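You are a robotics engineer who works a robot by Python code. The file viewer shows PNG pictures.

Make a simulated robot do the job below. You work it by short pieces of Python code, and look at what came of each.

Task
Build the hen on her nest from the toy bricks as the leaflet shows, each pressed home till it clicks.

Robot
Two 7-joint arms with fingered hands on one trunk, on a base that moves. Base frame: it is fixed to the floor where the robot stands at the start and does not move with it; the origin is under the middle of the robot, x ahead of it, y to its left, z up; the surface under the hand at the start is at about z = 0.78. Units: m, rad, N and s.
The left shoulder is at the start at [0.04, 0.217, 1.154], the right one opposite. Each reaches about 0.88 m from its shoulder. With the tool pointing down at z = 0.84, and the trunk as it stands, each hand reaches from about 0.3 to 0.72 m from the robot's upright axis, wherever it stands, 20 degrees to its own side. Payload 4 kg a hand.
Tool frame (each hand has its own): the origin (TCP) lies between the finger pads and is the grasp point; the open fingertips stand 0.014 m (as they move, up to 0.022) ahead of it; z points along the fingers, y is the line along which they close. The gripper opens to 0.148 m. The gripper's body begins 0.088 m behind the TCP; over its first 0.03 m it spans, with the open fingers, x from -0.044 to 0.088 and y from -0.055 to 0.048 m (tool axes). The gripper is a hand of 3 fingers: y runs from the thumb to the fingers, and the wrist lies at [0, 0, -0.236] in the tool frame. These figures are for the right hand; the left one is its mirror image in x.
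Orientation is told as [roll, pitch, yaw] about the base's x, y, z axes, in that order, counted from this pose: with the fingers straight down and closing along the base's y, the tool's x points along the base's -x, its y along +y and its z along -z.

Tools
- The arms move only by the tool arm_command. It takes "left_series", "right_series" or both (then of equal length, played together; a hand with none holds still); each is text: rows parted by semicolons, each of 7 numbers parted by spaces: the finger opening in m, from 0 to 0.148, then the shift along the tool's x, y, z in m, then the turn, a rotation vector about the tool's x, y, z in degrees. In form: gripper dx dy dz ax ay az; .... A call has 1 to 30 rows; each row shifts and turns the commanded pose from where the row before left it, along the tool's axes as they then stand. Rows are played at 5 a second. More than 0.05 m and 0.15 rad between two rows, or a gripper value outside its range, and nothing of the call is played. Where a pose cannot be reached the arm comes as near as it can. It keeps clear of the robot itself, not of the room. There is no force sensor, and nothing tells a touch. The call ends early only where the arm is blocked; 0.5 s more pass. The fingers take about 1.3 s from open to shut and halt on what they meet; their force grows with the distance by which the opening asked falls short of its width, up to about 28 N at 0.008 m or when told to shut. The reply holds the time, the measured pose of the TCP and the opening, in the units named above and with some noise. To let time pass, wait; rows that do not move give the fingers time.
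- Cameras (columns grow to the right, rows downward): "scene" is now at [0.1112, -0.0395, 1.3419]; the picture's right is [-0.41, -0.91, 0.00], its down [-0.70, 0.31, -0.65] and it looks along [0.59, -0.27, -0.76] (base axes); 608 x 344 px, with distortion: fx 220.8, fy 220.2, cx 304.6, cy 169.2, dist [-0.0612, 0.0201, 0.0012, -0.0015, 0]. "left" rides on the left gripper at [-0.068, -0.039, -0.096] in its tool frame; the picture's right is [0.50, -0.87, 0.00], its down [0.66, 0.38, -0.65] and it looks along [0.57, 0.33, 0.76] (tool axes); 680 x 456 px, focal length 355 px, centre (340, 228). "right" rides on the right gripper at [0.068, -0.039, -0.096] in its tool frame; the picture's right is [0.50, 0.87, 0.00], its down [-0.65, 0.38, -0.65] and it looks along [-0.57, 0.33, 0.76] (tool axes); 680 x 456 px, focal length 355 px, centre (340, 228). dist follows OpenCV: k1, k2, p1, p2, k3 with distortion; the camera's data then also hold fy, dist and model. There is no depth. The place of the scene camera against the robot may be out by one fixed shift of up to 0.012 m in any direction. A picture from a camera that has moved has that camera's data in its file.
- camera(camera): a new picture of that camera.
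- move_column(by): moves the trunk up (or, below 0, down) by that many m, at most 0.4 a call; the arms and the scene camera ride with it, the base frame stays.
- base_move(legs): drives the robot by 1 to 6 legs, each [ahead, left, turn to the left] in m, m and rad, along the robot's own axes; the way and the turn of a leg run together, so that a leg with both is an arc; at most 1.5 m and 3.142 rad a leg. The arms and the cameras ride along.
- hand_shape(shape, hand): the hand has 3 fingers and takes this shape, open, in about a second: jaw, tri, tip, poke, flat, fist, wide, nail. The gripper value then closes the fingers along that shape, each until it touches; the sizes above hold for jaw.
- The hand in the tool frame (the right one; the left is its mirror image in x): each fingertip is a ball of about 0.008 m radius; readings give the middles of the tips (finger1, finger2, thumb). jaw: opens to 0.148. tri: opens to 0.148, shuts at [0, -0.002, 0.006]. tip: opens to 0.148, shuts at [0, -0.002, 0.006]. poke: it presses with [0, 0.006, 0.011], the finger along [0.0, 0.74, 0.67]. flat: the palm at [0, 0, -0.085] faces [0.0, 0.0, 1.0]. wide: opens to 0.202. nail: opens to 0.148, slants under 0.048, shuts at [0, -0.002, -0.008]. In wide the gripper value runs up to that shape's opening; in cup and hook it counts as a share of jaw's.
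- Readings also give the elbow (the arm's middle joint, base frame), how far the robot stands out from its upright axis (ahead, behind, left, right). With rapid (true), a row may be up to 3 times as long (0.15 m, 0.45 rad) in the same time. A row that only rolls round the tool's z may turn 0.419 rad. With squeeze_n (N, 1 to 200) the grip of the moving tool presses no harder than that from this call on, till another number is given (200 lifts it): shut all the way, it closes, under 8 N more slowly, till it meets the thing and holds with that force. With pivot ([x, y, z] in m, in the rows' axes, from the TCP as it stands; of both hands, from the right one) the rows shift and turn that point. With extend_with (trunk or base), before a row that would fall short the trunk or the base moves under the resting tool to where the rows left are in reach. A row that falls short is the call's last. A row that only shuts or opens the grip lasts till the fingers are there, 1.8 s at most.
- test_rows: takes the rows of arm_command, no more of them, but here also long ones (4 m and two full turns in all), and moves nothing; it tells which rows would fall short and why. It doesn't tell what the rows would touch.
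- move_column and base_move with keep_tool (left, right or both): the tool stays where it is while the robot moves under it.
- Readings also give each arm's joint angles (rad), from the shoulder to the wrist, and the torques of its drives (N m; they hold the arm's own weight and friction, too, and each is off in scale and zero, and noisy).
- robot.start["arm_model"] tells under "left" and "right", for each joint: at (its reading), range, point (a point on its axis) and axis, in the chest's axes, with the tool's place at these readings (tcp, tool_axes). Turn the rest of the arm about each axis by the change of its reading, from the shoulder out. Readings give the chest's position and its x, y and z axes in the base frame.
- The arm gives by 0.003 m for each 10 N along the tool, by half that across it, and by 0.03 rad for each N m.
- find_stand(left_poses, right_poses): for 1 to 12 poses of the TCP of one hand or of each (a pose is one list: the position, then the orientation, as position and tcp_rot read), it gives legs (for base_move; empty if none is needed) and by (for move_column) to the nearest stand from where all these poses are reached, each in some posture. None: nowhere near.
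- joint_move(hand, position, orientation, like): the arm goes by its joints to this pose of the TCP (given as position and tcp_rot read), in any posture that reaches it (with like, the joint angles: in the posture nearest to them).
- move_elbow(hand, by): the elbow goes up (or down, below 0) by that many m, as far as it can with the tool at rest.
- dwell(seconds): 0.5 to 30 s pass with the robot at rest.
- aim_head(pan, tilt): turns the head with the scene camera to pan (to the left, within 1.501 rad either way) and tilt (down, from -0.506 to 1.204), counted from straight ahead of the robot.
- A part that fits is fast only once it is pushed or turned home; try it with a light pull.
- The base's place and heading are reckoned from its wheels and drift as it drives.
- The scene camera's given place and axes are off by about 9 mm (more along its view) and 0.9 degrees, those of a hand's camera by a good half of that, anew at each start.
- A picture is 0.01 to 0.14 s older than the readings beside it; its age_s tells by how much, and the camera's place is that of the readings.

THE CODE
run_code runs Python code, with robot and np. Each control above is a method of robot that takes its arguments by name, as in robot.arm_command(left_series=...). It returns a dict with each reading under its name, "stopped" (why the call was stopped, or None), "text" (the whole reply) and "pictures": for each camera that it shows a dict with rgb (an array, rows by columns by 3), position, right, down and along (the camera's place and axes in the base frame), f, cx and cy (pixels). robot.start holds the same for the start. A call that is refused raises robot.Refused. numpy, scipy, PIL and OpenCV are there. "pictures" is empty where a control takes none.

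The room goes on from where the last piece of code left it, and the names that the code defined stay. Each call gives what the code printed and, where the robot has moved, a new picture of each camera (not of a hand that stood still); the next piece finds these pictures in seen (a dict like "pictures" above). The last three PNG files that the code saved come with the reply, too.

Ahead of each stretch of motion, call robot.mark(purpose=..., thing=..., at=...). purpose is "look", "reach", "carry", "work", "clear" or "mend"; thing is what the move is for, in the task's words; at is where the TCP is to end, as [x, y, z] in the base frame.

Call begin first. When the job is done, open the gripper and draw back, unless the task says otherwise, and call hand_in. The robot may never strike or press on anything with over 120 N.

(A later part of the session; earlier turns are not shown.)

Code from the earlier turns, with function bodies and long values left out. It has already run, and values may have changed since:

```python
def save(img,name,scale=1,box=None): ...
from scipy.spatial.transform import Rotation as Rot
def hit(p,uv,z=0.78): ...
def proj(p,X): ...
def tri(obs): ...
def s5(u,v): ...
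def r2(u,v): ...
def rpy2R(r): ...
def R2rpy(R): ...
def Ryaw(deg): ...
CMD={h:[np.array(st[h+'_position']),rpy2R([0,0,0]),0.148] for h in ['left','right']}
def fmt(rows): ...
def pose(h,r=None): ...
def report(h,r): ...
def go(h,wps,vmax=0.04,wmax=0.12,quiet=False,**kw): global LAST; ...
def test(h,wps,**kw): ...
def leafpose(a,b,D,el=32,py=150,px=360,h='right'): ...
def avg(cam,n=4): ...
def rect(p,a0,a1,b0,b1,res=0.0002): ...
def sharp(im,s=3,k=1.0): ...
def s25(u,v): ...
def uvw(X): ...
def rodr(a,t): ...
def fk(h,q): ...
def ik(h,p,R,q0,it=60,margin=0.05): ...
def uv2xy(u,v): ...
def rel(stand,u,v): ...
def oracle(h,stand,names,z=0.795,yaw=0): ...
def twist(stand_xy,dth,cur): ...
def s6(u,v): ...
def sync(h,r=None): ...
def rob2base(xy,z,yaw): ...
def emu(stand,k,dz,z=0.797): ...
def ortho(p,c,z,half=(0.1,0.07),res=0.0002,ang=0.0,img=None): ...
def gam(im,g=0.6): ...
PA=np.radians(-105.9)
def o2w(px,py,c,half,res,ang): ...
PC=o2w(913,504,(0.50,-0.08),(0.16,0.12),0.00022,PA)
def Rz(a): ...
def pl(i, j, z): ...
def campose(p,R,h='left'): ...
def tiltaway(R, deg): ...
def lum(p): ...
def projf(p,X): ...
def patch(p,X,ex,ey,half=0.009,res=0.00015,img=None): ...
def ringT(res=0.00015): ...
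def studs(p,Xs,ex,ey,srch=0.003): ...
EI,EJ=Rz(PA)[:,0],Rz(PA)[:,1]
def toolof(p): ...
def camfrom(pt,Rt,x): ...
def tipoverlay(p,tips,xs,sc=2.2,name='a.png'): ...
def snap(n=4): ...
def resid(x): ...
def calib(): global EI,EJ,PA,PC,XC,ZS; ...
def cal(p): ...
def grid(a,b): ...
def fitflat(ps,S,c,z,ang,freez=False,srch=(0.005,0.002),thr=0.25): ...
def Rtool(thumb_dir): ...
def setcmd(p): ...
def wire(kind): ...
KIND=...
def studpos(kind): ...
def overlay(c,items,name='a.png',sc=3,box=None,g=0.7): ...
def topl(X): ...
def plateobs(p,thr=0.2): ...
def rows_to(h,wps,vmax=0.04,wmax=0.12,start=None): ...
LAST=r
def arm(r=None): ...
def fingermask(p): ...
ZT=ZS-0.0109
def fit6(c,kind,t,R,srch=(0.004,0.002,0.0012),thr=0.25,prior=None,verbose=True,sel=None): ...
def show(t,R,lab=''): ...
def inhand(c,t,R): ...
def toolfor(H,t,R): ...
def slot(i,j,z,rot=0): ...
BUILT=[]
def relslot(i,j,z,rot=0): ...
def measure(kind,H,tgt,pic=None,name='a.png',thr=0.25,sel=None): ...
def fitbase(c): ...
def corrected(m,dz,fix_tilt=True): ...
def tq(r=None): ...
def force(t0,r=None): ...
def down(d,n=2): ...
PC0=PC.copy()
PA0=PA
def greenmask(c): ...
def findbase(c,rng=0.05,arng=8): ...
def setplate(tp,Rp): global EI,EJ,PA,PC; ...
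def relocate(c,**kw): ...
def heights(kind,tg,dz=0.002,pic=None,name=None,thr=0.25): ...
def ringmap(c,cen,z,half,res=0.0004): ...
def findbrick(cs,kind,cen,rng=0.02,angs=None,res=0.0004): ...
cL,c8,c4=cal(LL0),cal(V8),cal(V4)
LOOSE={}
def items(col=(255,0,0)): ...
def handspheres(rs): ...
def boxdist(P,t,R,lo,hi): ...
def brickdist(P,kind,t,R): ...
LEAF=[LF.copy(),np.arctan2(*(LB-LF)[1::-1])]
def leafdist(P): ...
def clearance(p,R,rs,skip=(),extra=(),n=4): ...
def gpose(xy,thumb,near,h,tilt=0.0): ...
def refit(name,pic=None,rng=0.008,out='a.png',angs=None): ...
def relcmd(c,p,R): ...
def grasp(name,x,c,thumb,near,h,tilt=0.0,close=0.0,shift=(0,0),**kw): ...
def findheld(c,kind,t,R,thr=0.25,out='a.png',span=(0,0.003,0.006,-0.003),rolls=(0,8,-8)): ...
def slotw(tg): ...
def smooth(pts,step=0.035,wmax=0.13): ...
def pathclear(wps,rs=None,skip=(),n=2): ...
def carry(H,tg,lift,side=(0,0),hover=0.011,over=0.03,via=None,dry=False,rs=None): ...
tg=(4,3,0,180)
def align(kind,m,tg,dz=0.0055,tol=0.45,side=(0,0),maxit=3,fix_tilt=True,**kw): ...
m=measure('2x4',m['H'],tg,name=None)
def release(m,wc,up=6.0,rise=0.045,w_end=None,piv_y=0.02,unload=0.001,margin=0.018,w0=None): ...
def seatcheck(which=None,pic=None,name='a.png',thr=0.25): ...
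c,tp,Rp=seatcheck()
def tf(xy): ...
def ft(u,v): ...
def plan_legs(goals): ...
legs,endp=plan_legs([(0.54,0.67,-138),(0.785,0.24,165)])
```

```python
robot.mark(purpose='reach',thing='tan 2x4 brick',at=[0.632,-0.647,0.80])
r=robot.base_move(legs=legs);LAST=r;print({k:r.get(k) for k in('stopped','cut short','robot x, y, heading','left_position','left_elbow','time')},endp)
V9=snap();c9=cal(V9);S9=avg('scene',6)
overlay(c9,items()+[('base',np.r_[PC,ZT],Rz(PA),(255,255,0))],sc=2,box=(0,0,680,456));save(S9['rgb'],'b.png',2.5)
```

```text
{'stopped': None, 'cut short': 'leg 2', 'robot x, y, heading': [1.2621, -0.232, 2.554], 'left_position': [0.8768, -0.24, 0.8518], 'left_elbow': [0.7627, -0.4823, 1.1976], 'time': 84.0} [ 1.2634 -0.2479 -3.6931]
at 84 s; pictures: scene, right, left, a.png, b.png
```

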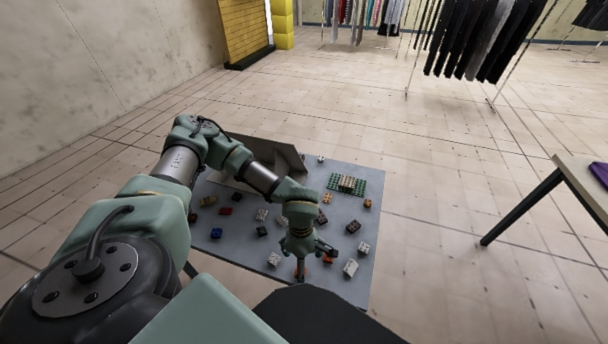

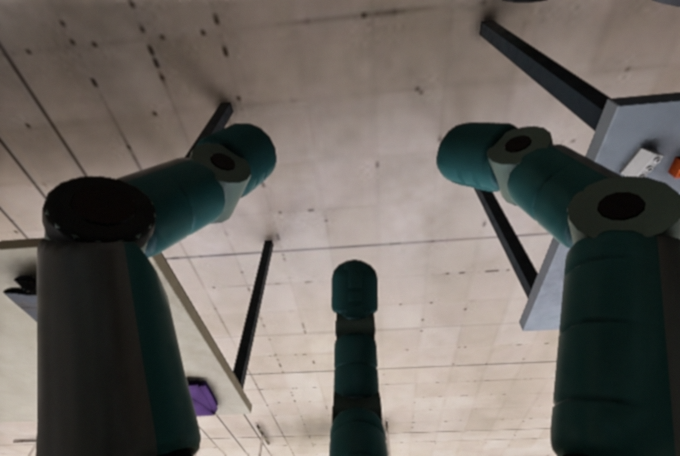

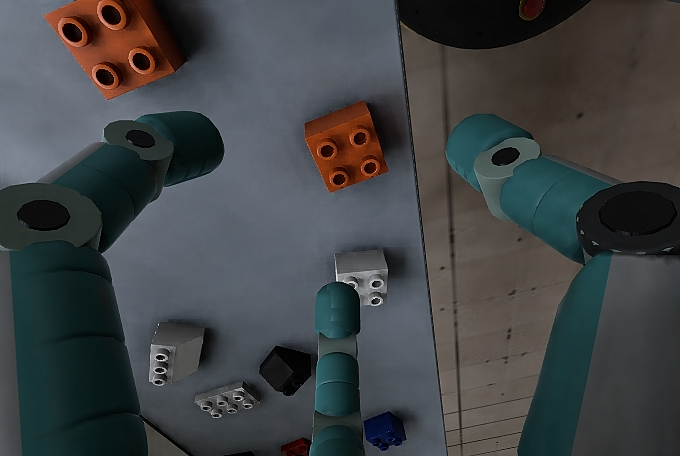

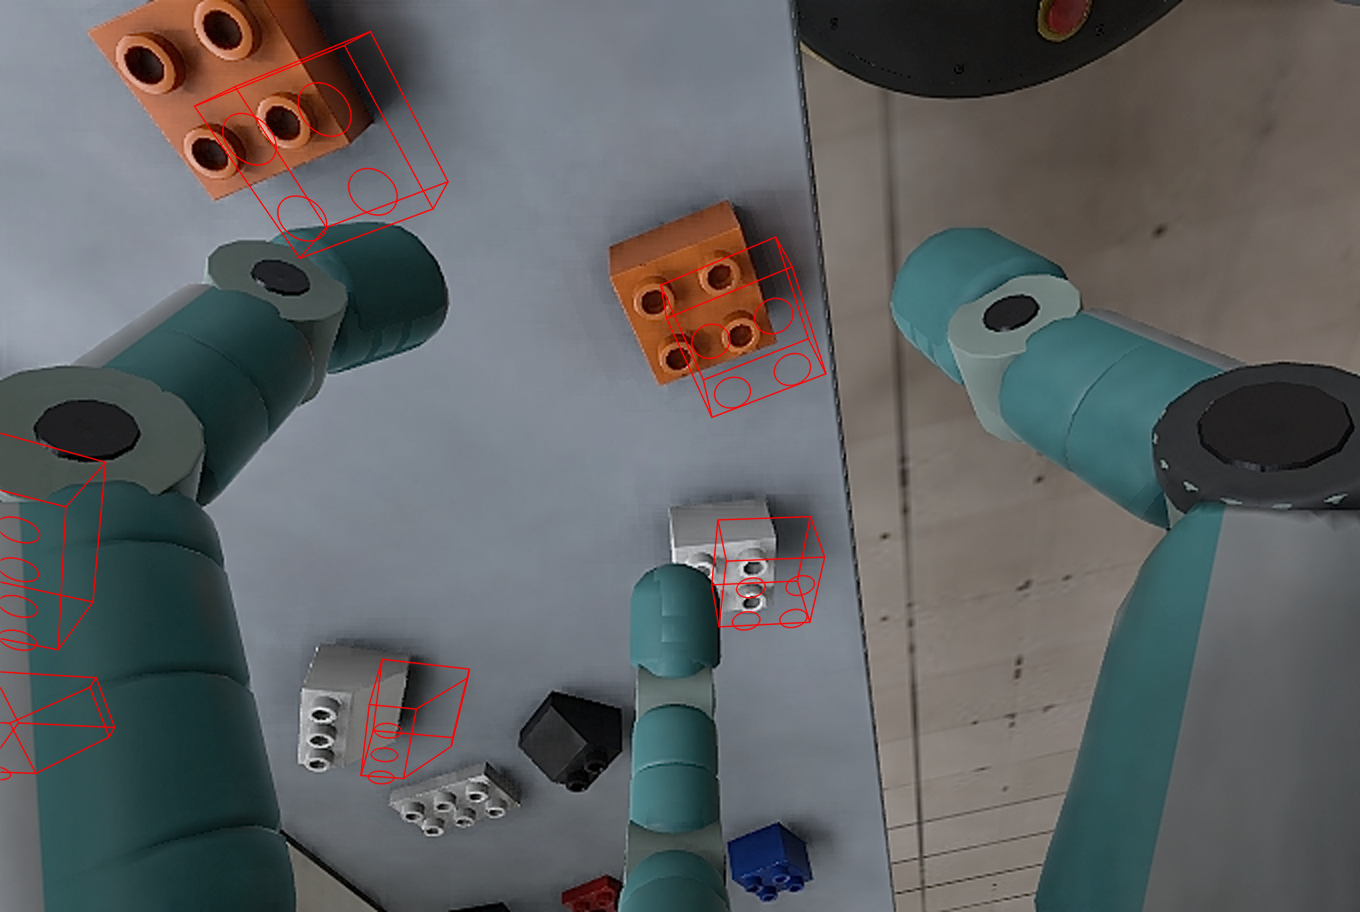

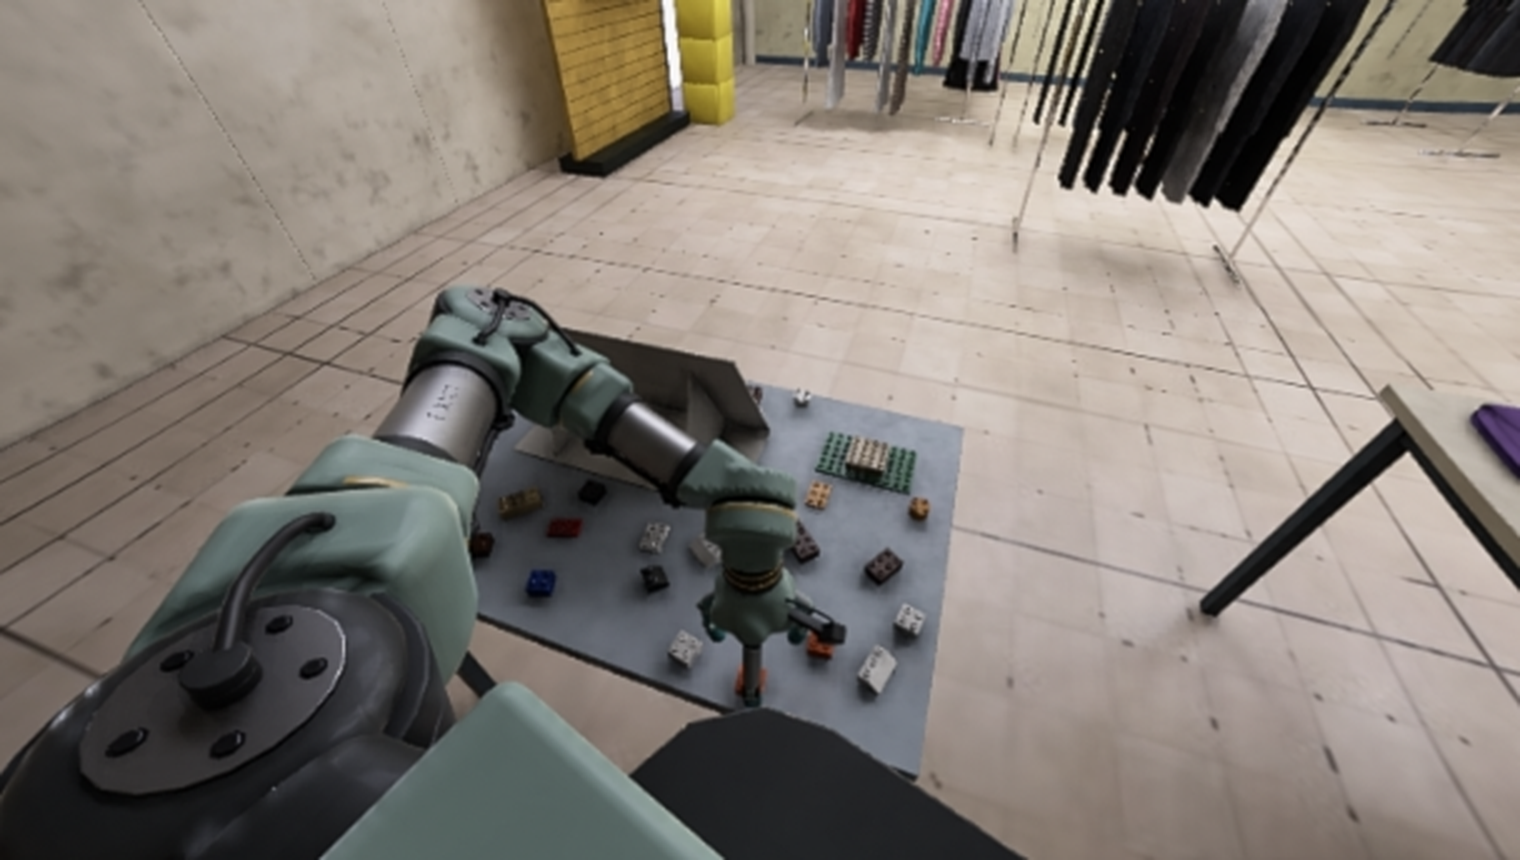

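```python
def applyT(dth,tr):
    global PC,PA,PC0,PA0,EI,EJ
    f=lambda xy:Rz(dth)[:2,:2]@np.array(xy)[:2]+tr
    for v in LOOSE.values(): v[1]=f(v[1]);v[2]+=dth
    PC=f(PC);PA+=dth;PC0=f(PC0);PA0+=dth;LEAF[0][:2]=f(LEAF[0]);LEAF[1]+=dth;EI,EJ=Rz(PA)[:,0],Rz(PA)[:,1]
def register(pairs):
    A=np.array([a for a,b in pairs]);B=np.array([b for a,b in pairs]);a=A-A.mean(0);b=B-B.mean(0)
    dth=np.arctan2((a[:,0]*b[:,1]-a[:,1]*b[:,0]).sum(),(a*b).sum());tr=B.mean(0)-Rz(dth)[:2,:2]@A.mean(0)
    print('turn',np.degrees(dth).round(2),'shift',((B-A).mean(0)*1000).round(1),'res',((A@Rz(dth)[:2,:2].T+tr-B)*1000).round(1).tolist());applyT(dth,tr)
new={}
for k,kind,uv in[('or1','2x2',(108,40)),('or2','2x2',(347,155)),('white3','2x2',(362,285)),('white4','s2x3',(175,355)),('whitep','p2x3',(228,402)),('bslope','s2x2',(286,372)),('blue','2x2',(385,432))]:
    X=hit(c9,uv,ZT+KIND[kind][2]*0.8)[0]
    angs=np.degrees(LOOSE[k][2])+np.arange(-12,12.1,1) if k in LOOSE else None
    xy,a,scv=findbrick([c9],kind,X,0.009,angs);new[k]=[kind,xy,a];print(k,xy,round(np.degrees(a)),round(scv,2))
register([(LOOSE[k][1],new[k][1]) for k in('or1','or2','white3','white4')])
LOOSE.update(new)
sc={'or1':(820,648),'white3':(685,650),'bslope':(654,578),'blue':(541,582),'whitep':(654,537),'white1':(909,620),'brown1':(883,567),'yelr':(919,508),'yel':(819,495)}
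dl=np.array([LOOSE[k][1]-hit(S9,s25(*uv),ZT+0.012)[0][:2] for k,uv in sc.items()]);print((dl*1000).round(0).tolist())
bias=dl[2:5].mean(0)
for k,kind,uv in[('tanC','2x4',(520,503)),('brown22','2x2',(478,545)),('redp','p2x3',(565,528)),('black','2x2',(592,492))]:
    LOOSE[k]=[kind,hit(S9,s25(*uv),ZT+0.012)[0][:2]+bias,0.0];print(k,LOOSE[k][1],tf(LOOSE[k][1]))
e=hit(S9,[s25(501,508),s25(539,496)],ZT+0.016);LOOSE['tanC'][2]=np.arctan2(*(e[1]-e[0])[1::-1])-np.pi/2;print(np.degrees(LOOSE['tanC'][2]))
e=hit(S9,[s25(550,529),s25(580,527)],ZT+0.006);LOOSE['redp'][2]=np.arctan2(*(e[1]-e[0])[1::-1])-np.pi/2
overlay(c9,items(),sc=2,box=(0,0,680,456));save(S9['rgb'],'b.png',9,(170,165,290,255))
```

```text
or1 [ 0.8333 -0.1578] 76 0.48
or2 [ 0.8834 -0.2468] 76 0.55
white3 [ 0.8431 -0.332 ] 59 0.37
white4 [ 0.6915 -0.3172] 310 0.69
whitep [ 0.6657 -0.3993] 80 0.62
bslope [ 0.7416 -0.3818] 90 0.22
blue [ 0.7492 -0.5486] 0 0.29
turn -1.64 shift [-7.2 17.7] res [[0.2, -0.8], [-0.7, -0.3], [-0.8, 1.0], [1.3, 0.0]]
[[-1.0, -2.0], [4.0, -8.0], [4.0, -4.0], [2.0, -16.0], [-4.0, -11.0], [8.0, -3.0], [3.0, -2.0], [5.0, -2.0], [-4.0, -5.0]]
tanC [ 0.6109 -0.6181] [ 0.2889 -0.3186]
brown22 [ 0.6898 -0.6547] [ 0.3752 -0.3286]
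redp [ 0.6567 -0.5343] [ 0.3062 -0.2246]
black [ 0.5867 -0.5101] [ 0.2321 -0.2236]
25.442185541900166
at 84 s; pictures: a.png, b.png
```

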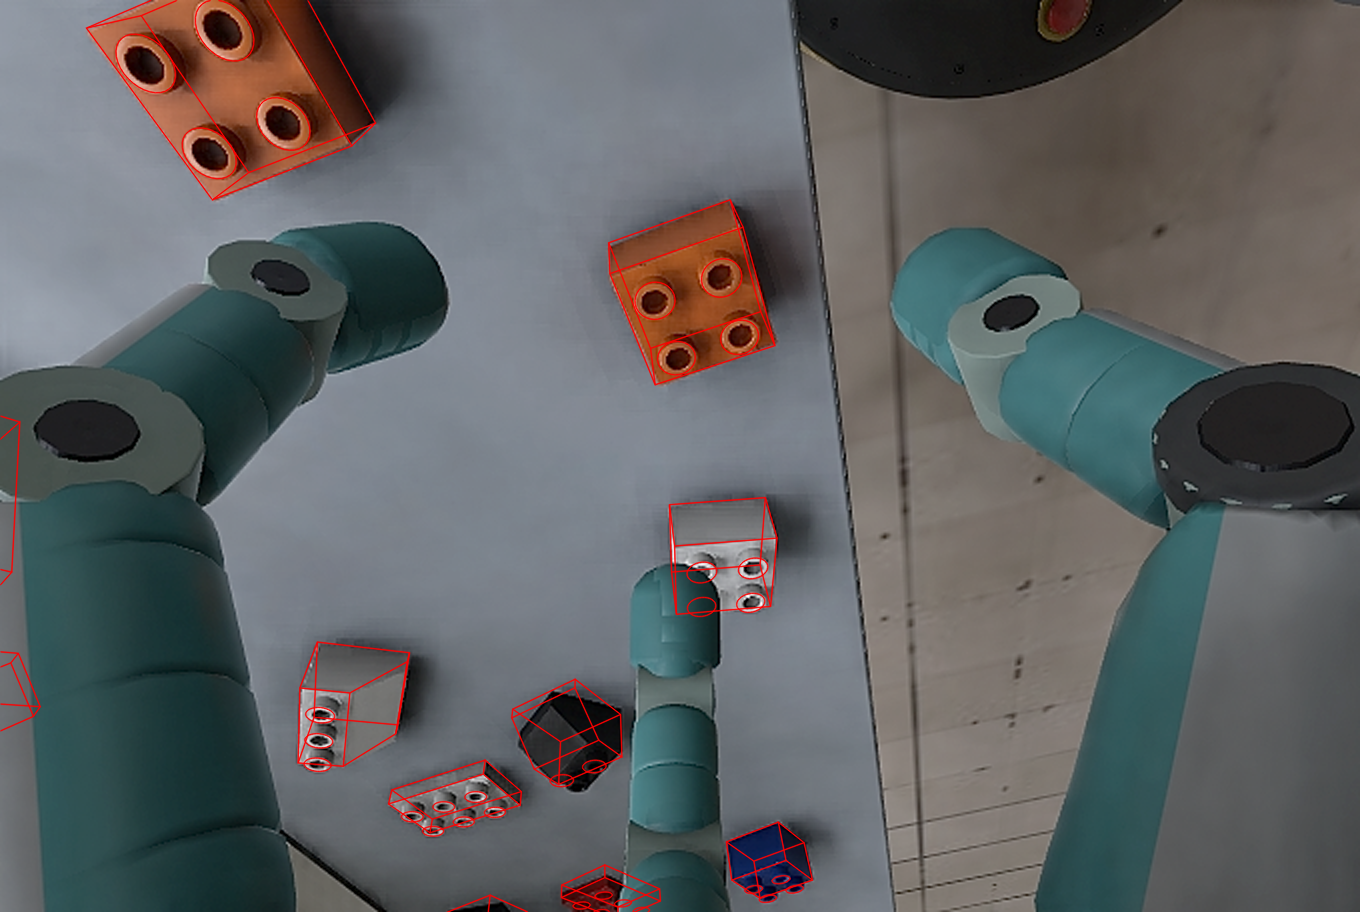

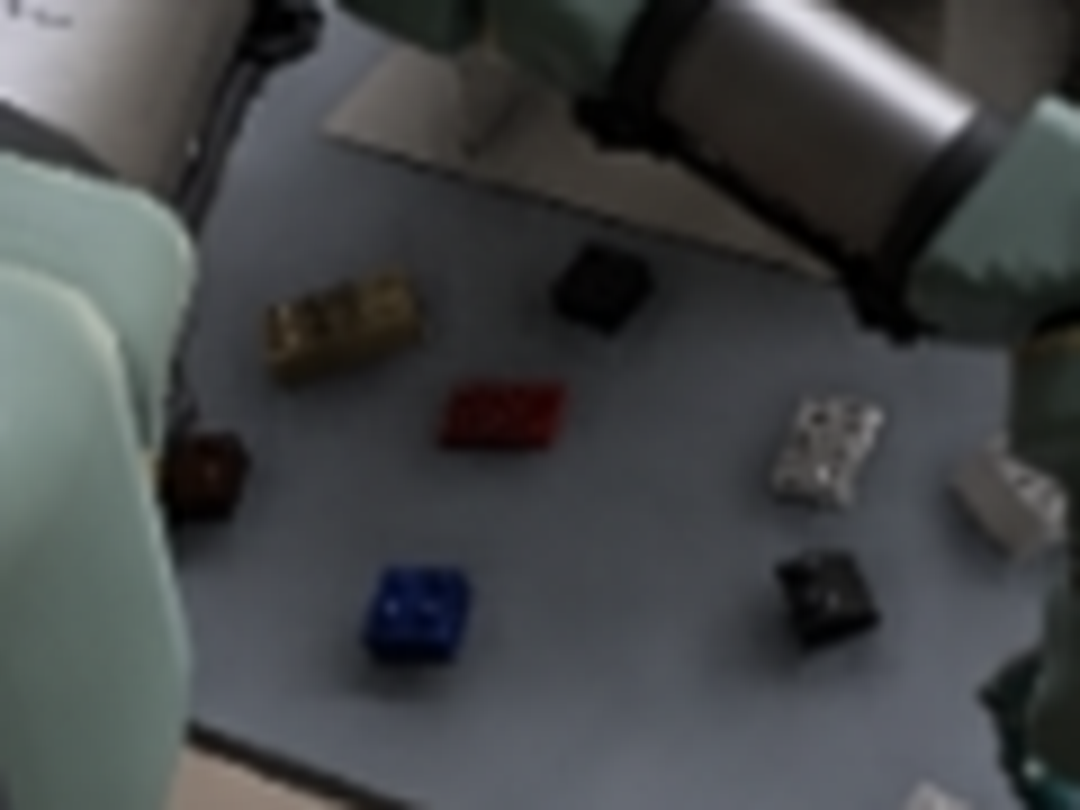

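```python
setcmd(V9)
def approach(name,thumb,near,h,w,tilt=0.0,above=0.035,via=None,dry=False,lift=None):
    g=gpose(LOOSE[name][1],thumb,near,h,tilt);p0,R0_,w0=CMD['left'];pre=g[0]+[0,0,above]
    dv=(pre-p0)*[1,1,0];L=np.linalg.norm(dv);dv/=L
    pts=(via or [])
    if not via and L>0.1:
        z=max(pre[2]+0.015,p0[2] if lift is None else lift);rv=Rot.from_matrix(R0_.T@g[1]).as_rotvec()
        pts=[(np.r_[(p0+(pre-p0)*0.6)[:2],z],R0_@Rot.from_rotvec(0.6*rv).as_matrix(),w0+(w-w0)*0.6)]
    wps=smooth(pts+[(pre,g[1],w)],step=0.04)
    print(len(wps),'rows',pathclear(wps),'at grip',clearance(*g,[w/2+0.008]*3,skip=[name],n=3))
    rows,_=rows_to('left',wps+[(g[0],g[1],w,1)]);tx=robot.test_rows(left_series=fmt(rows))['text'].split('\n')[0];print(tx)
    if dry or not tx.startswith('every'): return None
    r=go('left',wps);arm();return r
robot.mark(purpose='reach',thing='tan 2x4 brick',at=[*LOOSE['tanC'][1],0.80])
if approach('tanC',LOOSE['tanC'][2],0.0135,0.015,0.098,above=0.04):
    V10=snap();x,c,scv=refit('tanC',V10,rng=0.02)
```

```text
12 rows [(27.1, 'tanC', 'f2', 10), (29.3, 'tanC', 'f1', 11)] at grip [(23.5, 'redp', 'th'), (32.5, 'leaflet', 'f1'), (41.5, 'black', 'f1')]
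every row is in reach
t 87.1 stop None pos [ 0.6255 -0.6138  0.8406] err mm [ 2.4 -1.5  0. ] rot err deg [ 0.2  -0.16 -0.16] w 0.0969
  q [1.293, 1.449, -1.963, 1.223, -1.635, 1.093, -2.704] elbow [0.8527, -0.6542, 1.24] tips [[-0.0494, 0.0279, 0.0062], [0.0492, 0.0275, 0.0054], [0.0009, -0.0569, 0.0061]]
fit [ 0.6086 -0.6215  0.804 ] 26.32 n [8] rms px 0.09
tanC score 0.6 moved mm [-2.3 -3.3] deg 0.9 dz 0.7
at 87 s; pictures: scene, left, a.png
```

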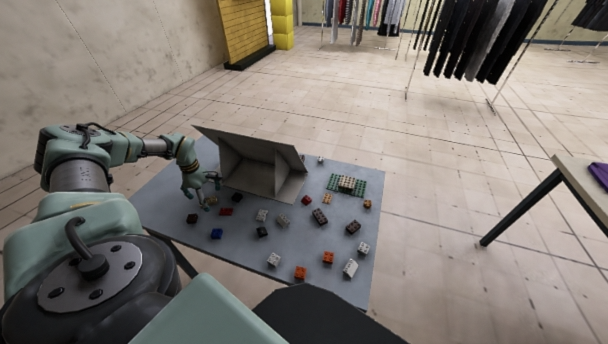

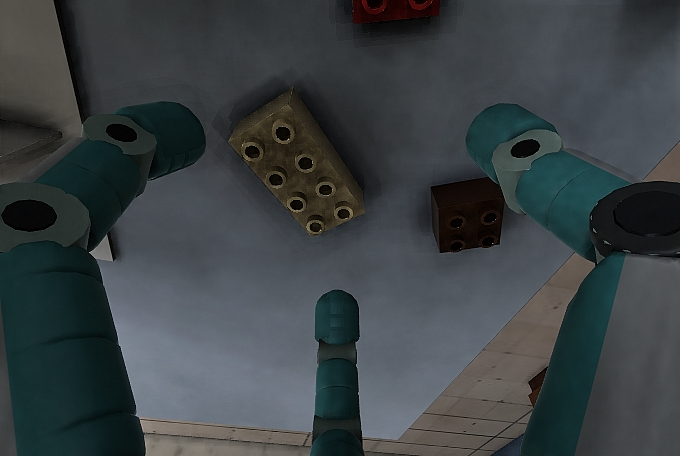

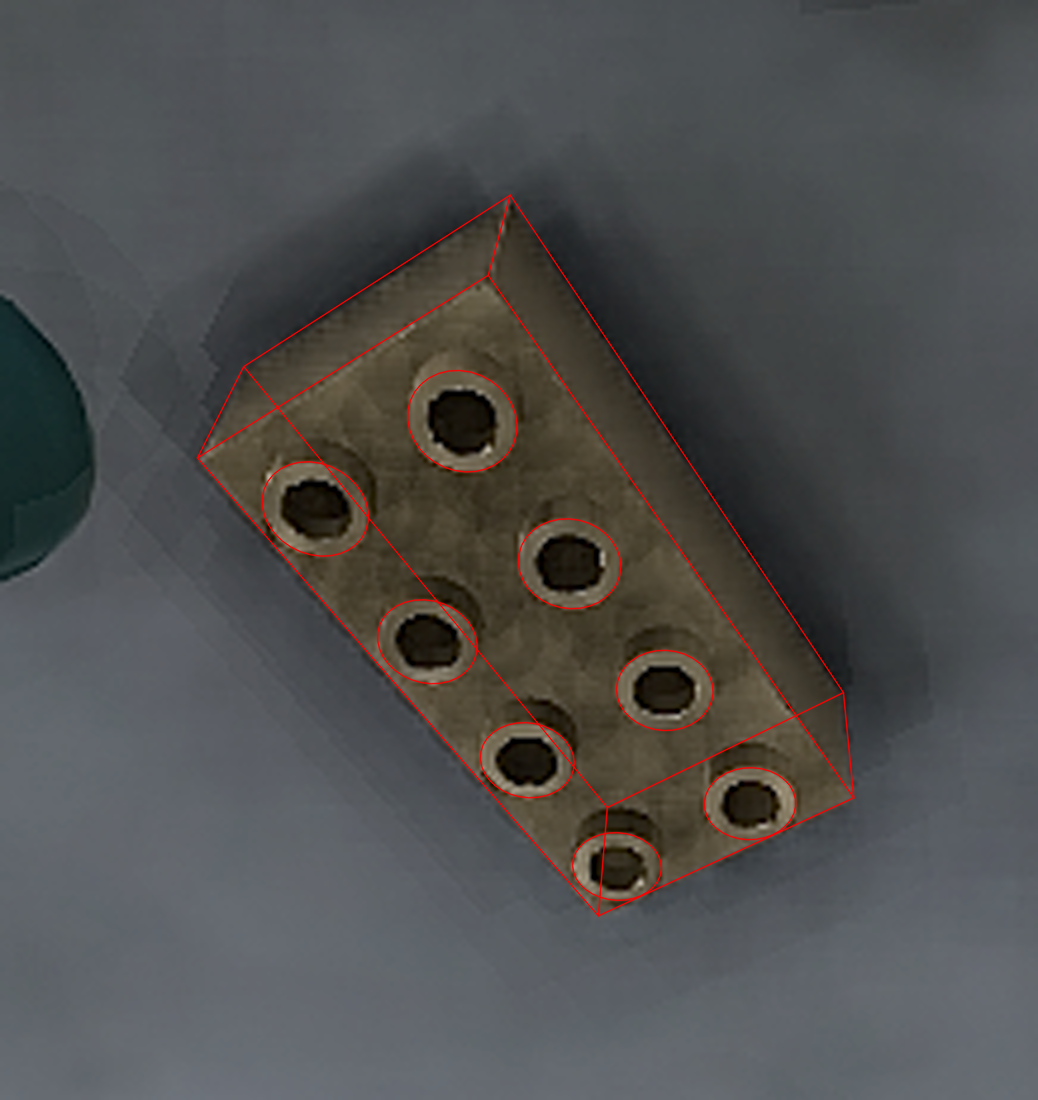

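```python
xy,a,scv=findbrick([c],'2x2',LOOSE['brown22'][1],0.02);print(xy,np.degrees(a),scv,xy-LOOSE['brown22'][1]);LOOSE['brown22']=['2x2',xy,a]
S10=avg('scene',6)
pic,c,t,R=grasp('tanC',x,c,x[3],0.018,0.015,close=0.016,squeeze_n=200)
H=findheld(c,'2x4',t,R,span=(0,-0.003,0.003))
```

```text
[ 0.6906 -0.6575] 8.0 0.38278508 [ 0.0008 -0.0028]
t 90.8 stop None pos [ 0.6263 -0.6136  0.8015] err mm [ 3.7 -1.3  0.4] rot err deg [ 0.04 -0.36  0.04] w 0.0475
  q [1.173, 1.372, -1.969, 1.134, -1.513, 0.972, -2.691] elbow [0.8404, -0.6368, 1.2191] tips [[-0.0366, 0.0129, 0.004], [0.0361, 0.0129, 0.0052], [0.0, -0.011, -0.0015]]
held: n 8 max px 0.17 in hand [ 0.4  7.6 18.3] tilt [0.4 8.8]
at 91 s; pictures: scene, left, a.png
```

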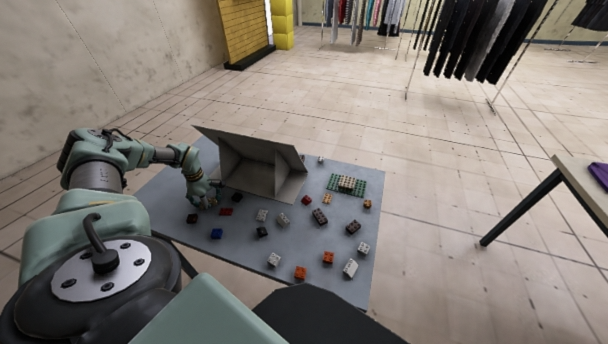

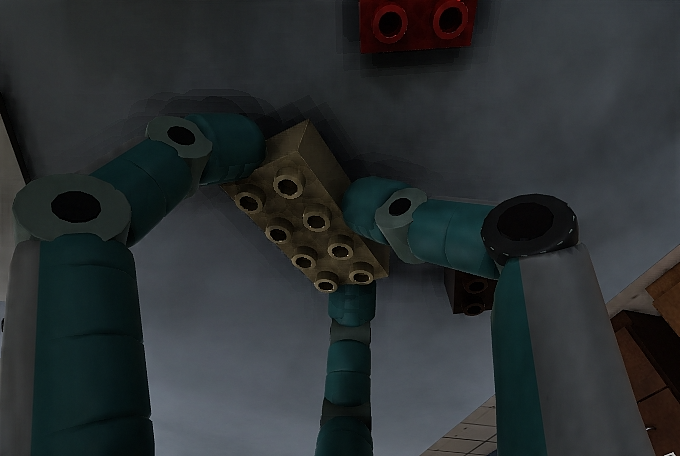

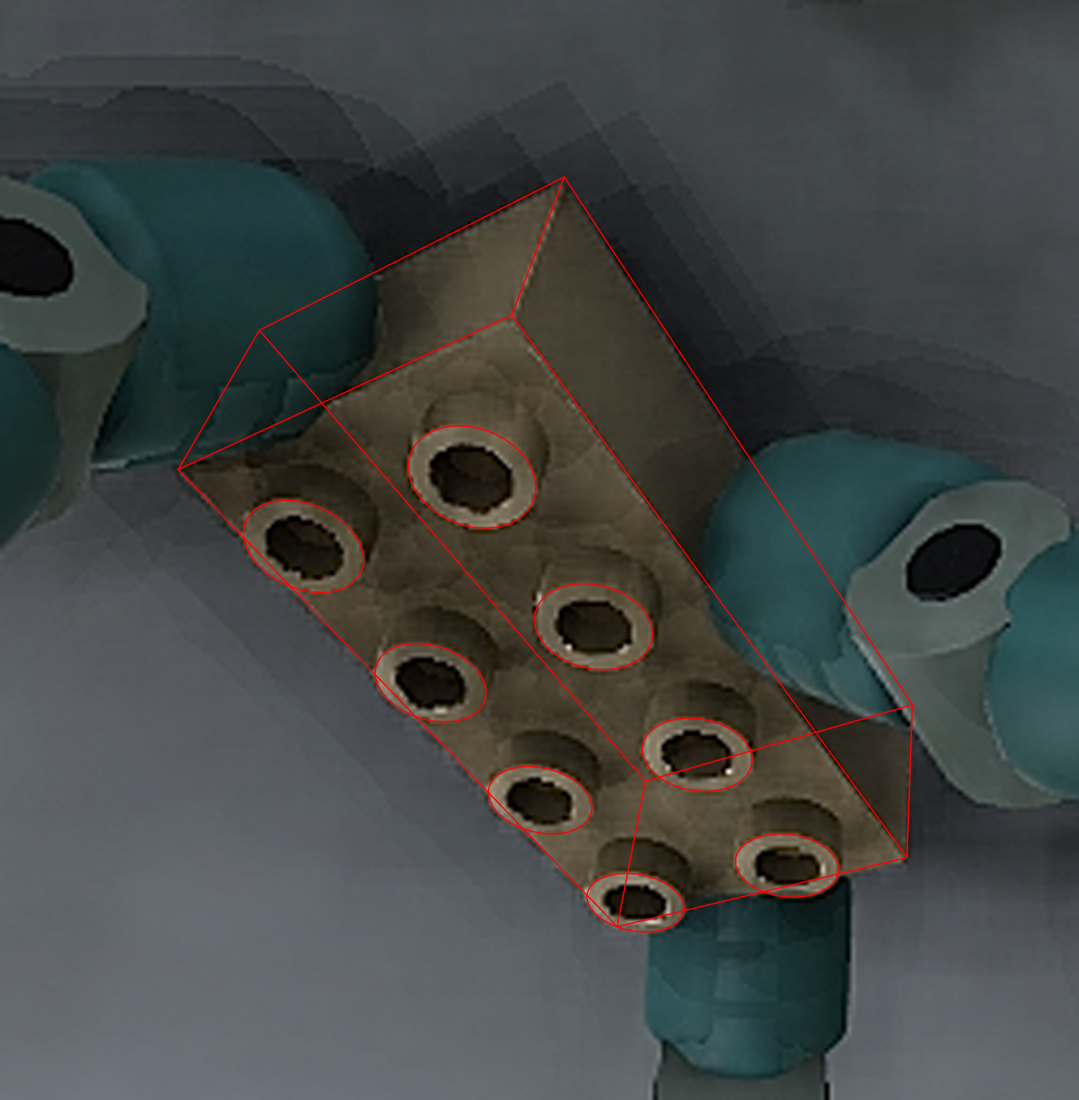

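```python
LOOSE.pop('tanC');tg=(2,3,0,180)
STAND_A=(-0.026,0.678,-145)
def ride(stand,u,v,z,thumb_tab):
    """tool pose now that ends at table u,v after the drive to stand"""
    xy=rel(stand,u,v);x,y,th=LAST['robot x, y, heading']
    return np.r_[np.array([x,y])+Rz(th)[:2,:2]@xy,z],Rtool(np.radians(thumb_tab-stand[2])+th)
pr,Rr_=ride(STAND_A,0.0,0.235,0.862,90)
robot.mark(purpose='carry',thing='tan 2x4 brick',at=toolfor(H,*slotw(tg))[0].tolist())
p0,R0_,g=CMD['left'];wps=smooth([(p0+[0,0,0.035],R0_,g),((p0+pr)/2*[1,1,0]+[0,0,0.862],R0_,g),(pr,Rr_,g)],step=0.04)
print(pathclear(wps[1:],[0.04,0.04,0.01]));rows,_=rows_to('left',wps);tx=robot.test_rows(left_series=fmt(rows))['text'].split('\n')[0];print(tx)
legs,endp=plan_legs([(0.56,0.68,-168),STAND_A])
if tx.startswith('every'):
    r=go('left',wps);arm();V=snap();H=findheld(cal(V),'2x4',V['pt']+V['Rt']@H[0],V['Rt']@H[1],span=(0,),rolls=(0,))
```

```text
[(44.0, 'blue', 'f2', 3), (44.4, 'leaflet', 'f1', 0)]
every row is in reach
[0.77 0.3 ] 0.315; [0.76 0.35] 0.301; [0.74 0.39] 0.291; [0.72 0.44] 0.286; [0.7  0.48] 0.287; [0.68 0.52] 0.295; [0.65 0.56] 0.307; [0.62 0.6 ] 0.325; [0.59 0.64] 0.346; [0.56 0.68] 0.371; 
[0.5  0.69] 0.37; [0.44 0.7 ] 0.375; [0.38 0.7 ] 0.381; [0.33 0.71] 0.385; [0.27 0.71] 0.386; [0.21 0.71] 0.384; [0.15 0.7 ] 0.38; [0.09 0.7 ] 0.374; [0.03 0.69] 0.366; [-0.03  0.68] 0.355; 
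Traceback (most recent call last):
  File "code54", line 14, in <module>
    r=go('left',wps);arm();V=snap();H=findheld(cal(V),'2x4',V['pt']+V['Rt']@H[0],V['Rt']@H[1],span=(0,),rolls=(0,))
  File "code4", line 39, in go
    r=robot.arm_command(**{h+'_series':fmt(rows)},**kw)
Refused: row 4 steps farther than a row can; nothing moved
at 91 s; pictures: scene
```

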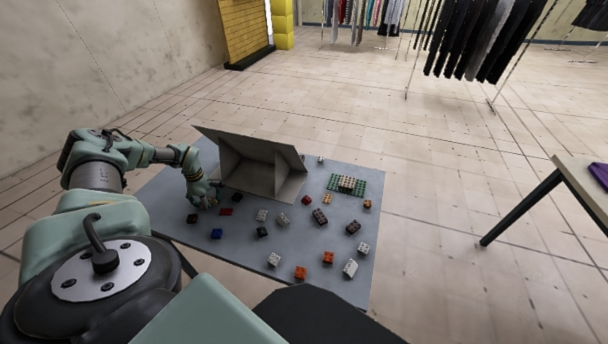

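```python
_smooth=smooth
def smooth(pts,step=0.035,wmax=0.135):
    while True:
        w=_smooth(pts,step,wmax);P=np.array([CMD['left'][0]]+[q[0] for q in w])
        if np.linalg.norm(np.diff(P,axis=0),axis=1).max()<0.048: return w
        step*=0.92
wps=smooth([(p0+[0,0,0.035],R0_,g),((p0+pr)/2*[1,1,0]+[0,0,0.862],R0_,g),(pr,Rr_,g)],step=0.04)
r=go('left',wps);arm();V=snap();H=findheld(cal(V),'2x4',V['pt']+V['Rt']@H[0],V['Rt']@H[1],span=(0,),rolls=(0,),out=None)
legs,endp=plan_legs([(0.60,0.70,-168),STAND_A])
r=robot.base_move(legs=legs);LAST=r;print({k:r.get(k) for k in('stopped','cut short','robot x, y, heading','left_position','left_elbow','time')},endp)
V11=snap();c=cal(V11);setcmd(V11)
overlay(c,items()+[('base',np.r_[PC,ZT],Rz(PA),(255,255,0))],sc=2,box=(0,0,680,456))
```

```text
t 94.3 stop None pos [ 0.8613 -0.4158  0.8591] err mm [ 2.4  1.5 -2.9] rot err deg [-0.05 -0.02  0.11] w 0.047
  q [1.248, 1.463, -2.016, 2.4, -2.576, 1.312, -1.449] elbow [0.8616, -0.6594, 1.2327] tips [[-0.0357, 0.0141, 0.0045], [0.0362, 0.014, 0.0047], [0.0, -0.011, -0.0015]]
held: n 8 max px 0.18 in hand [ 0.3  8.1 18.5] tilt [0.3 8.3]
[0.78 0.3 ] 0.32; [0.77 0.35] 0.31; [0.75 0.4 ] 0.304; [0.74 0.44] 0.304; [0.72 0.49] 0.309; [0.7  0.53] 0.32; [0.68 0.58] 0.335; [0.65 0.62] 0.355; [0.63 0.66] 0.377; [0.6 0.7] 0.403; 
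[0.54 0.71] 0.394; [0.47 0.72] 0.393; [0.41 0.72] 0.397; [0.35 0.72] 0.398; [0.29 0.72] 0.398; [0.22 0.72] 0.394; [0.16 0.71] 0.388; [0.1 0.7] 0.38; [0.04 0.69] 0.369; [-0.03  0.68] 0.355; 
{'stopped': None, 'cut short': None, 'robot x, y, heading': [0.6161, 0.4149, -2.824], 'left_position': [0.5139, -0.0151, 0.8596], 'left_elbow': [0.7041, -0.1627, 1.2325], 'time': 101.2} [0.6238 0.4269 3.4341]
at 101 s; pictures: scene, right, left, a.png
```

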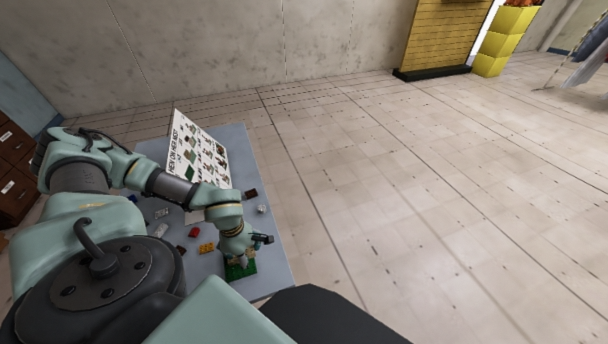

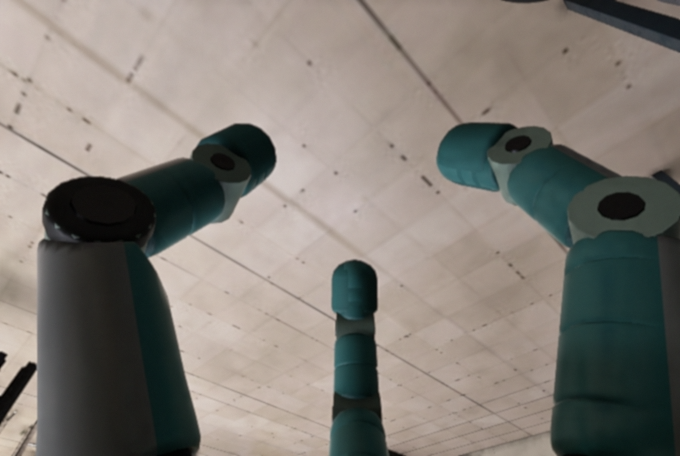

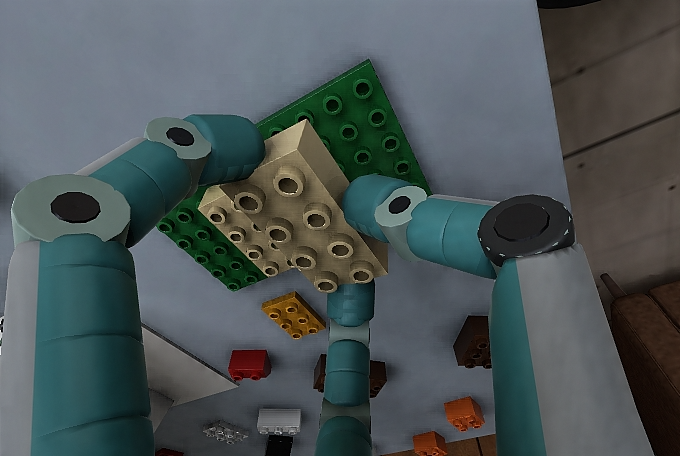

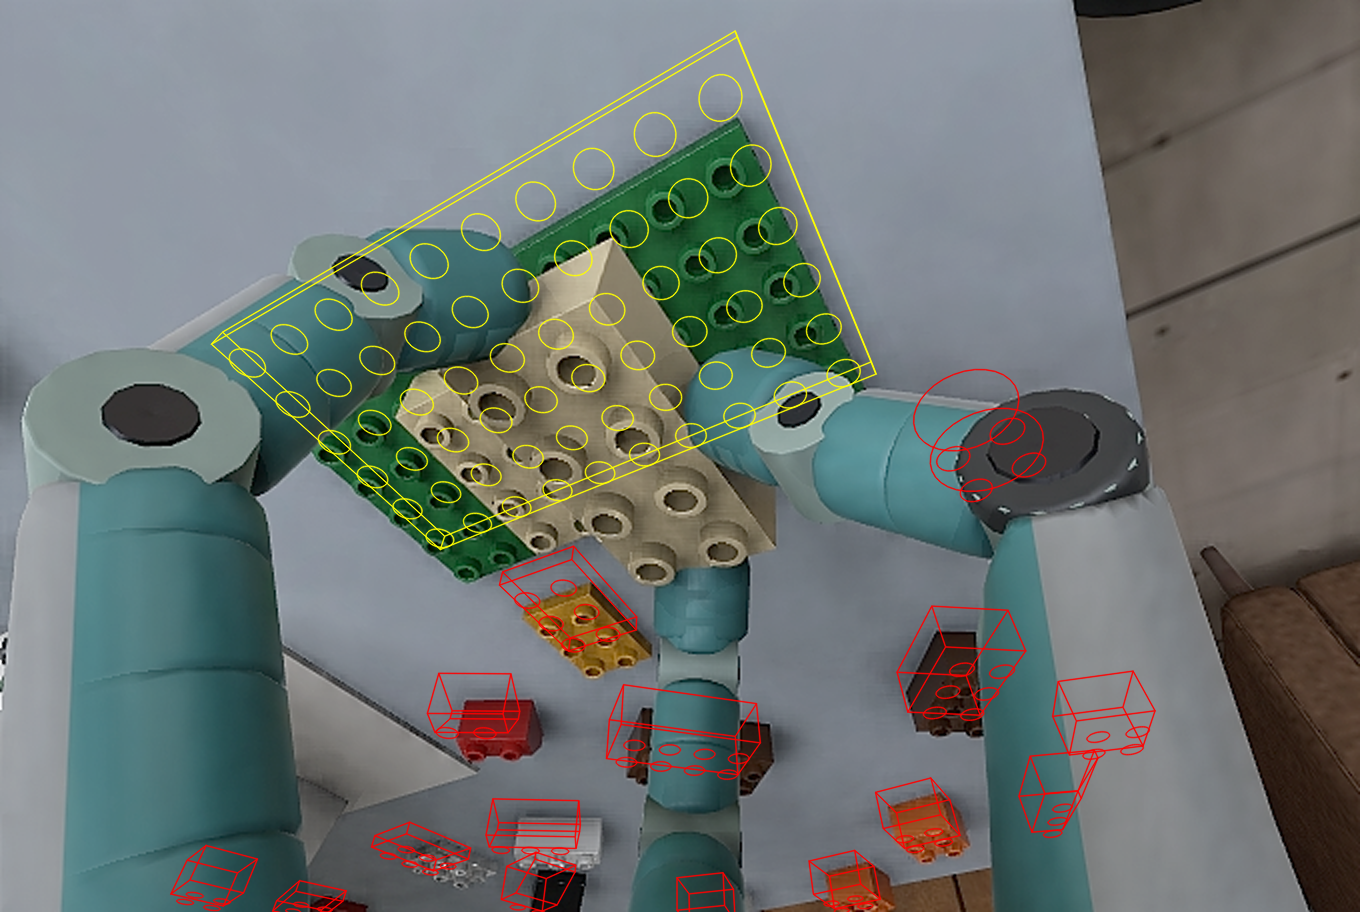

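```python
def rereg(c,**kw):
    pc,pa=findbase(c,**kw);tp,Rp,q=fit6(c,'base',np.r_[pc,ZT],Rz(pa),(0.004,0.002,0.0012),thr=0.4);show(tp,Rp,'base')
    a=np.arctan2(Rp[1,0],Rp[0,0]);dth=(a-PA+np.pi)%(2*np.pi)-np.pi;applyT(dth,tp[:2]-Rz(dth)[:2,:2]@PC)
    print('robot',tf(LAST['robot x, y, heading']),np.degrees(LAST['robot x, y, heading'][2]-LEAF[1]))
rereg(c)
overlay(c,items()+[('base',np.r_[PC,ZT],Rz(PA),(255,255,0))],'b.png',sc=2,box=(0,0,680,456))
H=findheld(c,'2x4',c['pt']+c['Rt']@H[0],c['Rt']@H[1],span=(0,),rolls=(0,),out=None)
def hover(H,tg,side=(0,0),hz=0.011):
    t,R=slotw(tg);return toolfor(H,t+Rz(PA)@np.r_[side,0]+[0,0,hz],R)
pt,Rt=hover(H,tg,(-0.004,0));print(clearance(*toolfor(H,*slotw(tg)),[0.039,0.039,0.011]),(pt-CMD['left'][0])*1000)
```

```text
base n 19 med px 0.08 max 0.69
base plate frame mm [ 5.31 17.49 -0.37] rpy [-0.06  0.05  1.36]
robot [-0.0353  0.671 ] -144.9264581572008
held: n 8 max px 0.16 in hand [ 0.3  8.6 18.7] tilt [0.3 6.3]
[(-2.7, "('2x4', (4, 3, 0, 180))", 'f2'), (-1.8, 'plate', 'th'), (27.2, "('2x4', (6, 3, 0, 0))", 'f2'), (49.9, 'yelr', 'f2')] [ 28.8483   3.3887 -44.6331]
at 101 s; pictures: b.png
```

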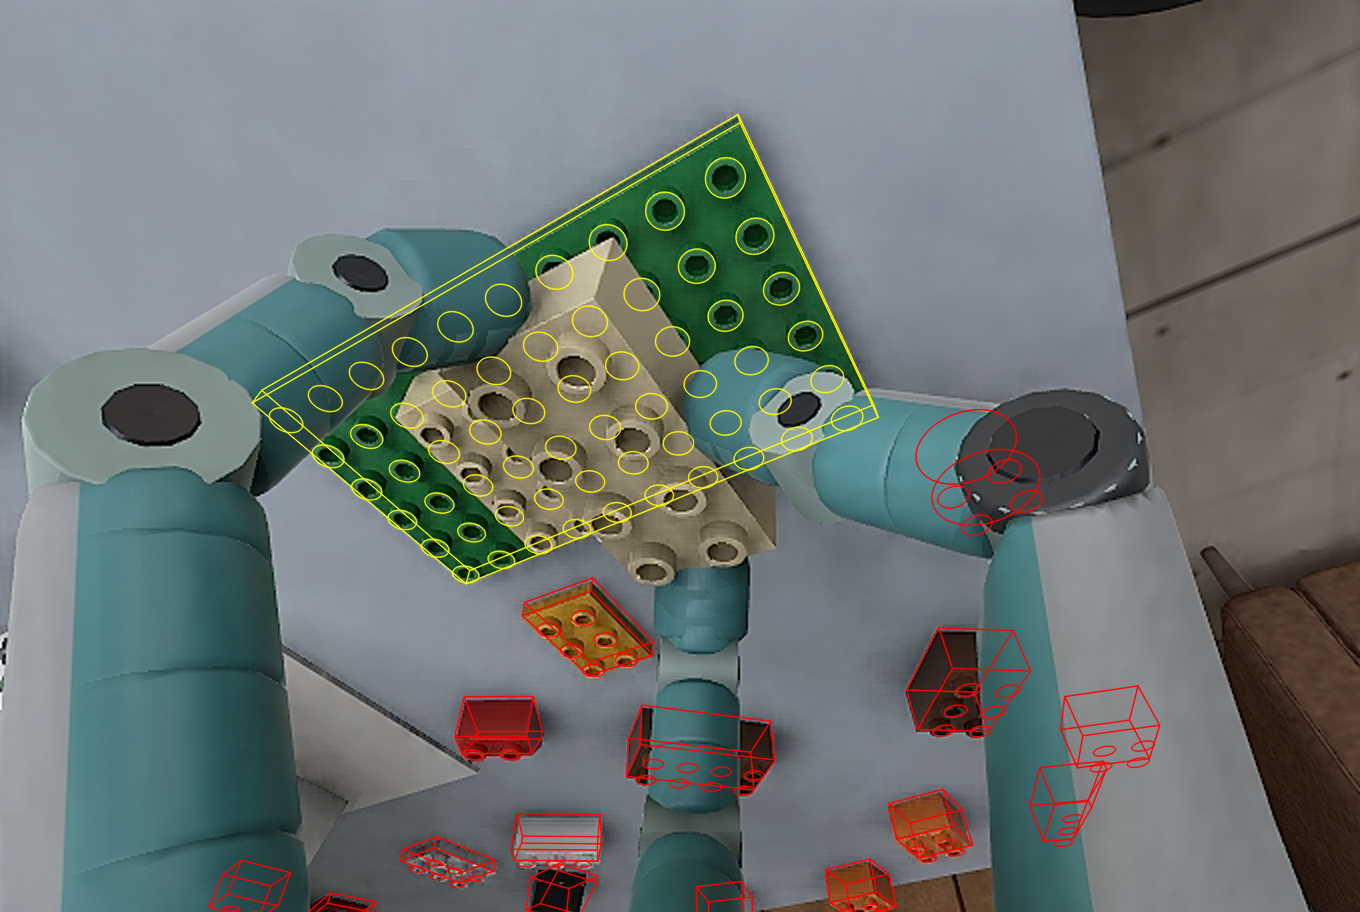

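```python
robot.mark(purpose='carry',thing='tan 2x4 brick',at=toolfor(H,*slotw(tg))[0].tolist())
r=go('left',smooth([(pt+[0,0,0.02],Rt,None or CMD['left'][2]),(pt,Rt,CMD['left'][2])],step=0.02));arm()
m=measure('2x4',H,tg,name=None)
m,ok=align('2x4',m,tg,side=(-0.0003,0),tol=0.7);print(ok)
if ok:
    tq0=tq();z0=CMD['left'][0][2]-m['e'][2]/1000
    robot.mark(purpose='work',thing='tan 2x4 brick',at=[*CMD['left'][0][:2],z0])
    down(0.004,4);m=measure('2x4',m['H'],tg);arm()
```

```text
t 102.3 stop None pos [ 0.5395 -0.0129  0.8399] err mm [-2.5 -1.5 25.2] rot err deg [ 0.94 -0.18  0.13] w 0.0461
  q [1.14, 1.447, -2.079, 2.454, -2.868, 1.346, -1.292] elbow [0.7044, -0.1632, 1.2256] tips [[-0.0357, 0.0141, 0.0045], [0.0362, 0.014, 0.0047], [0.0002, -0.0116, -0.0002]]
2x4 n 8 med px 0.07 max 0.19
OFF mm [-2.6  -3.14 35.83] deg [0.04 1.   0.1 ] | in hand [ 0.3  8.6 18.7] | base [0.2 1.4] 0.2 [0.07 0.05 0.  ]
2x4 n 8 med px 0.1 max 0.18
OFF mm [-0.52 -1.47 28.68] deg [0.07 1.11 0.14] | in hand [ 0.3  8.7 18.7] | base [-0.8  0.1] 0.1 [-0.02  0.04  0.03]
2x4 n 8 med px 0.12 max 0.2
OFF mm [ 0.6  -1.28 25.77] deg [0.06 0.96 0.18] | in hand [ 0.4  8.7 18.8] | base [0.1 1. ] -0.5 [ 0.01  0.03 -0.01]
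2x4 n 8 med px 0.11 max 0.26
OFF mm [ 0.42 -1.32 22.85] deg [ 0.15  1.3  -0.22] | in hand [ 0.1  8.8 18.5] | base [0.2 0.4] 1.4 [-0.    0.04 -0.04]
False
at 105 s; pictures: scene, left
```

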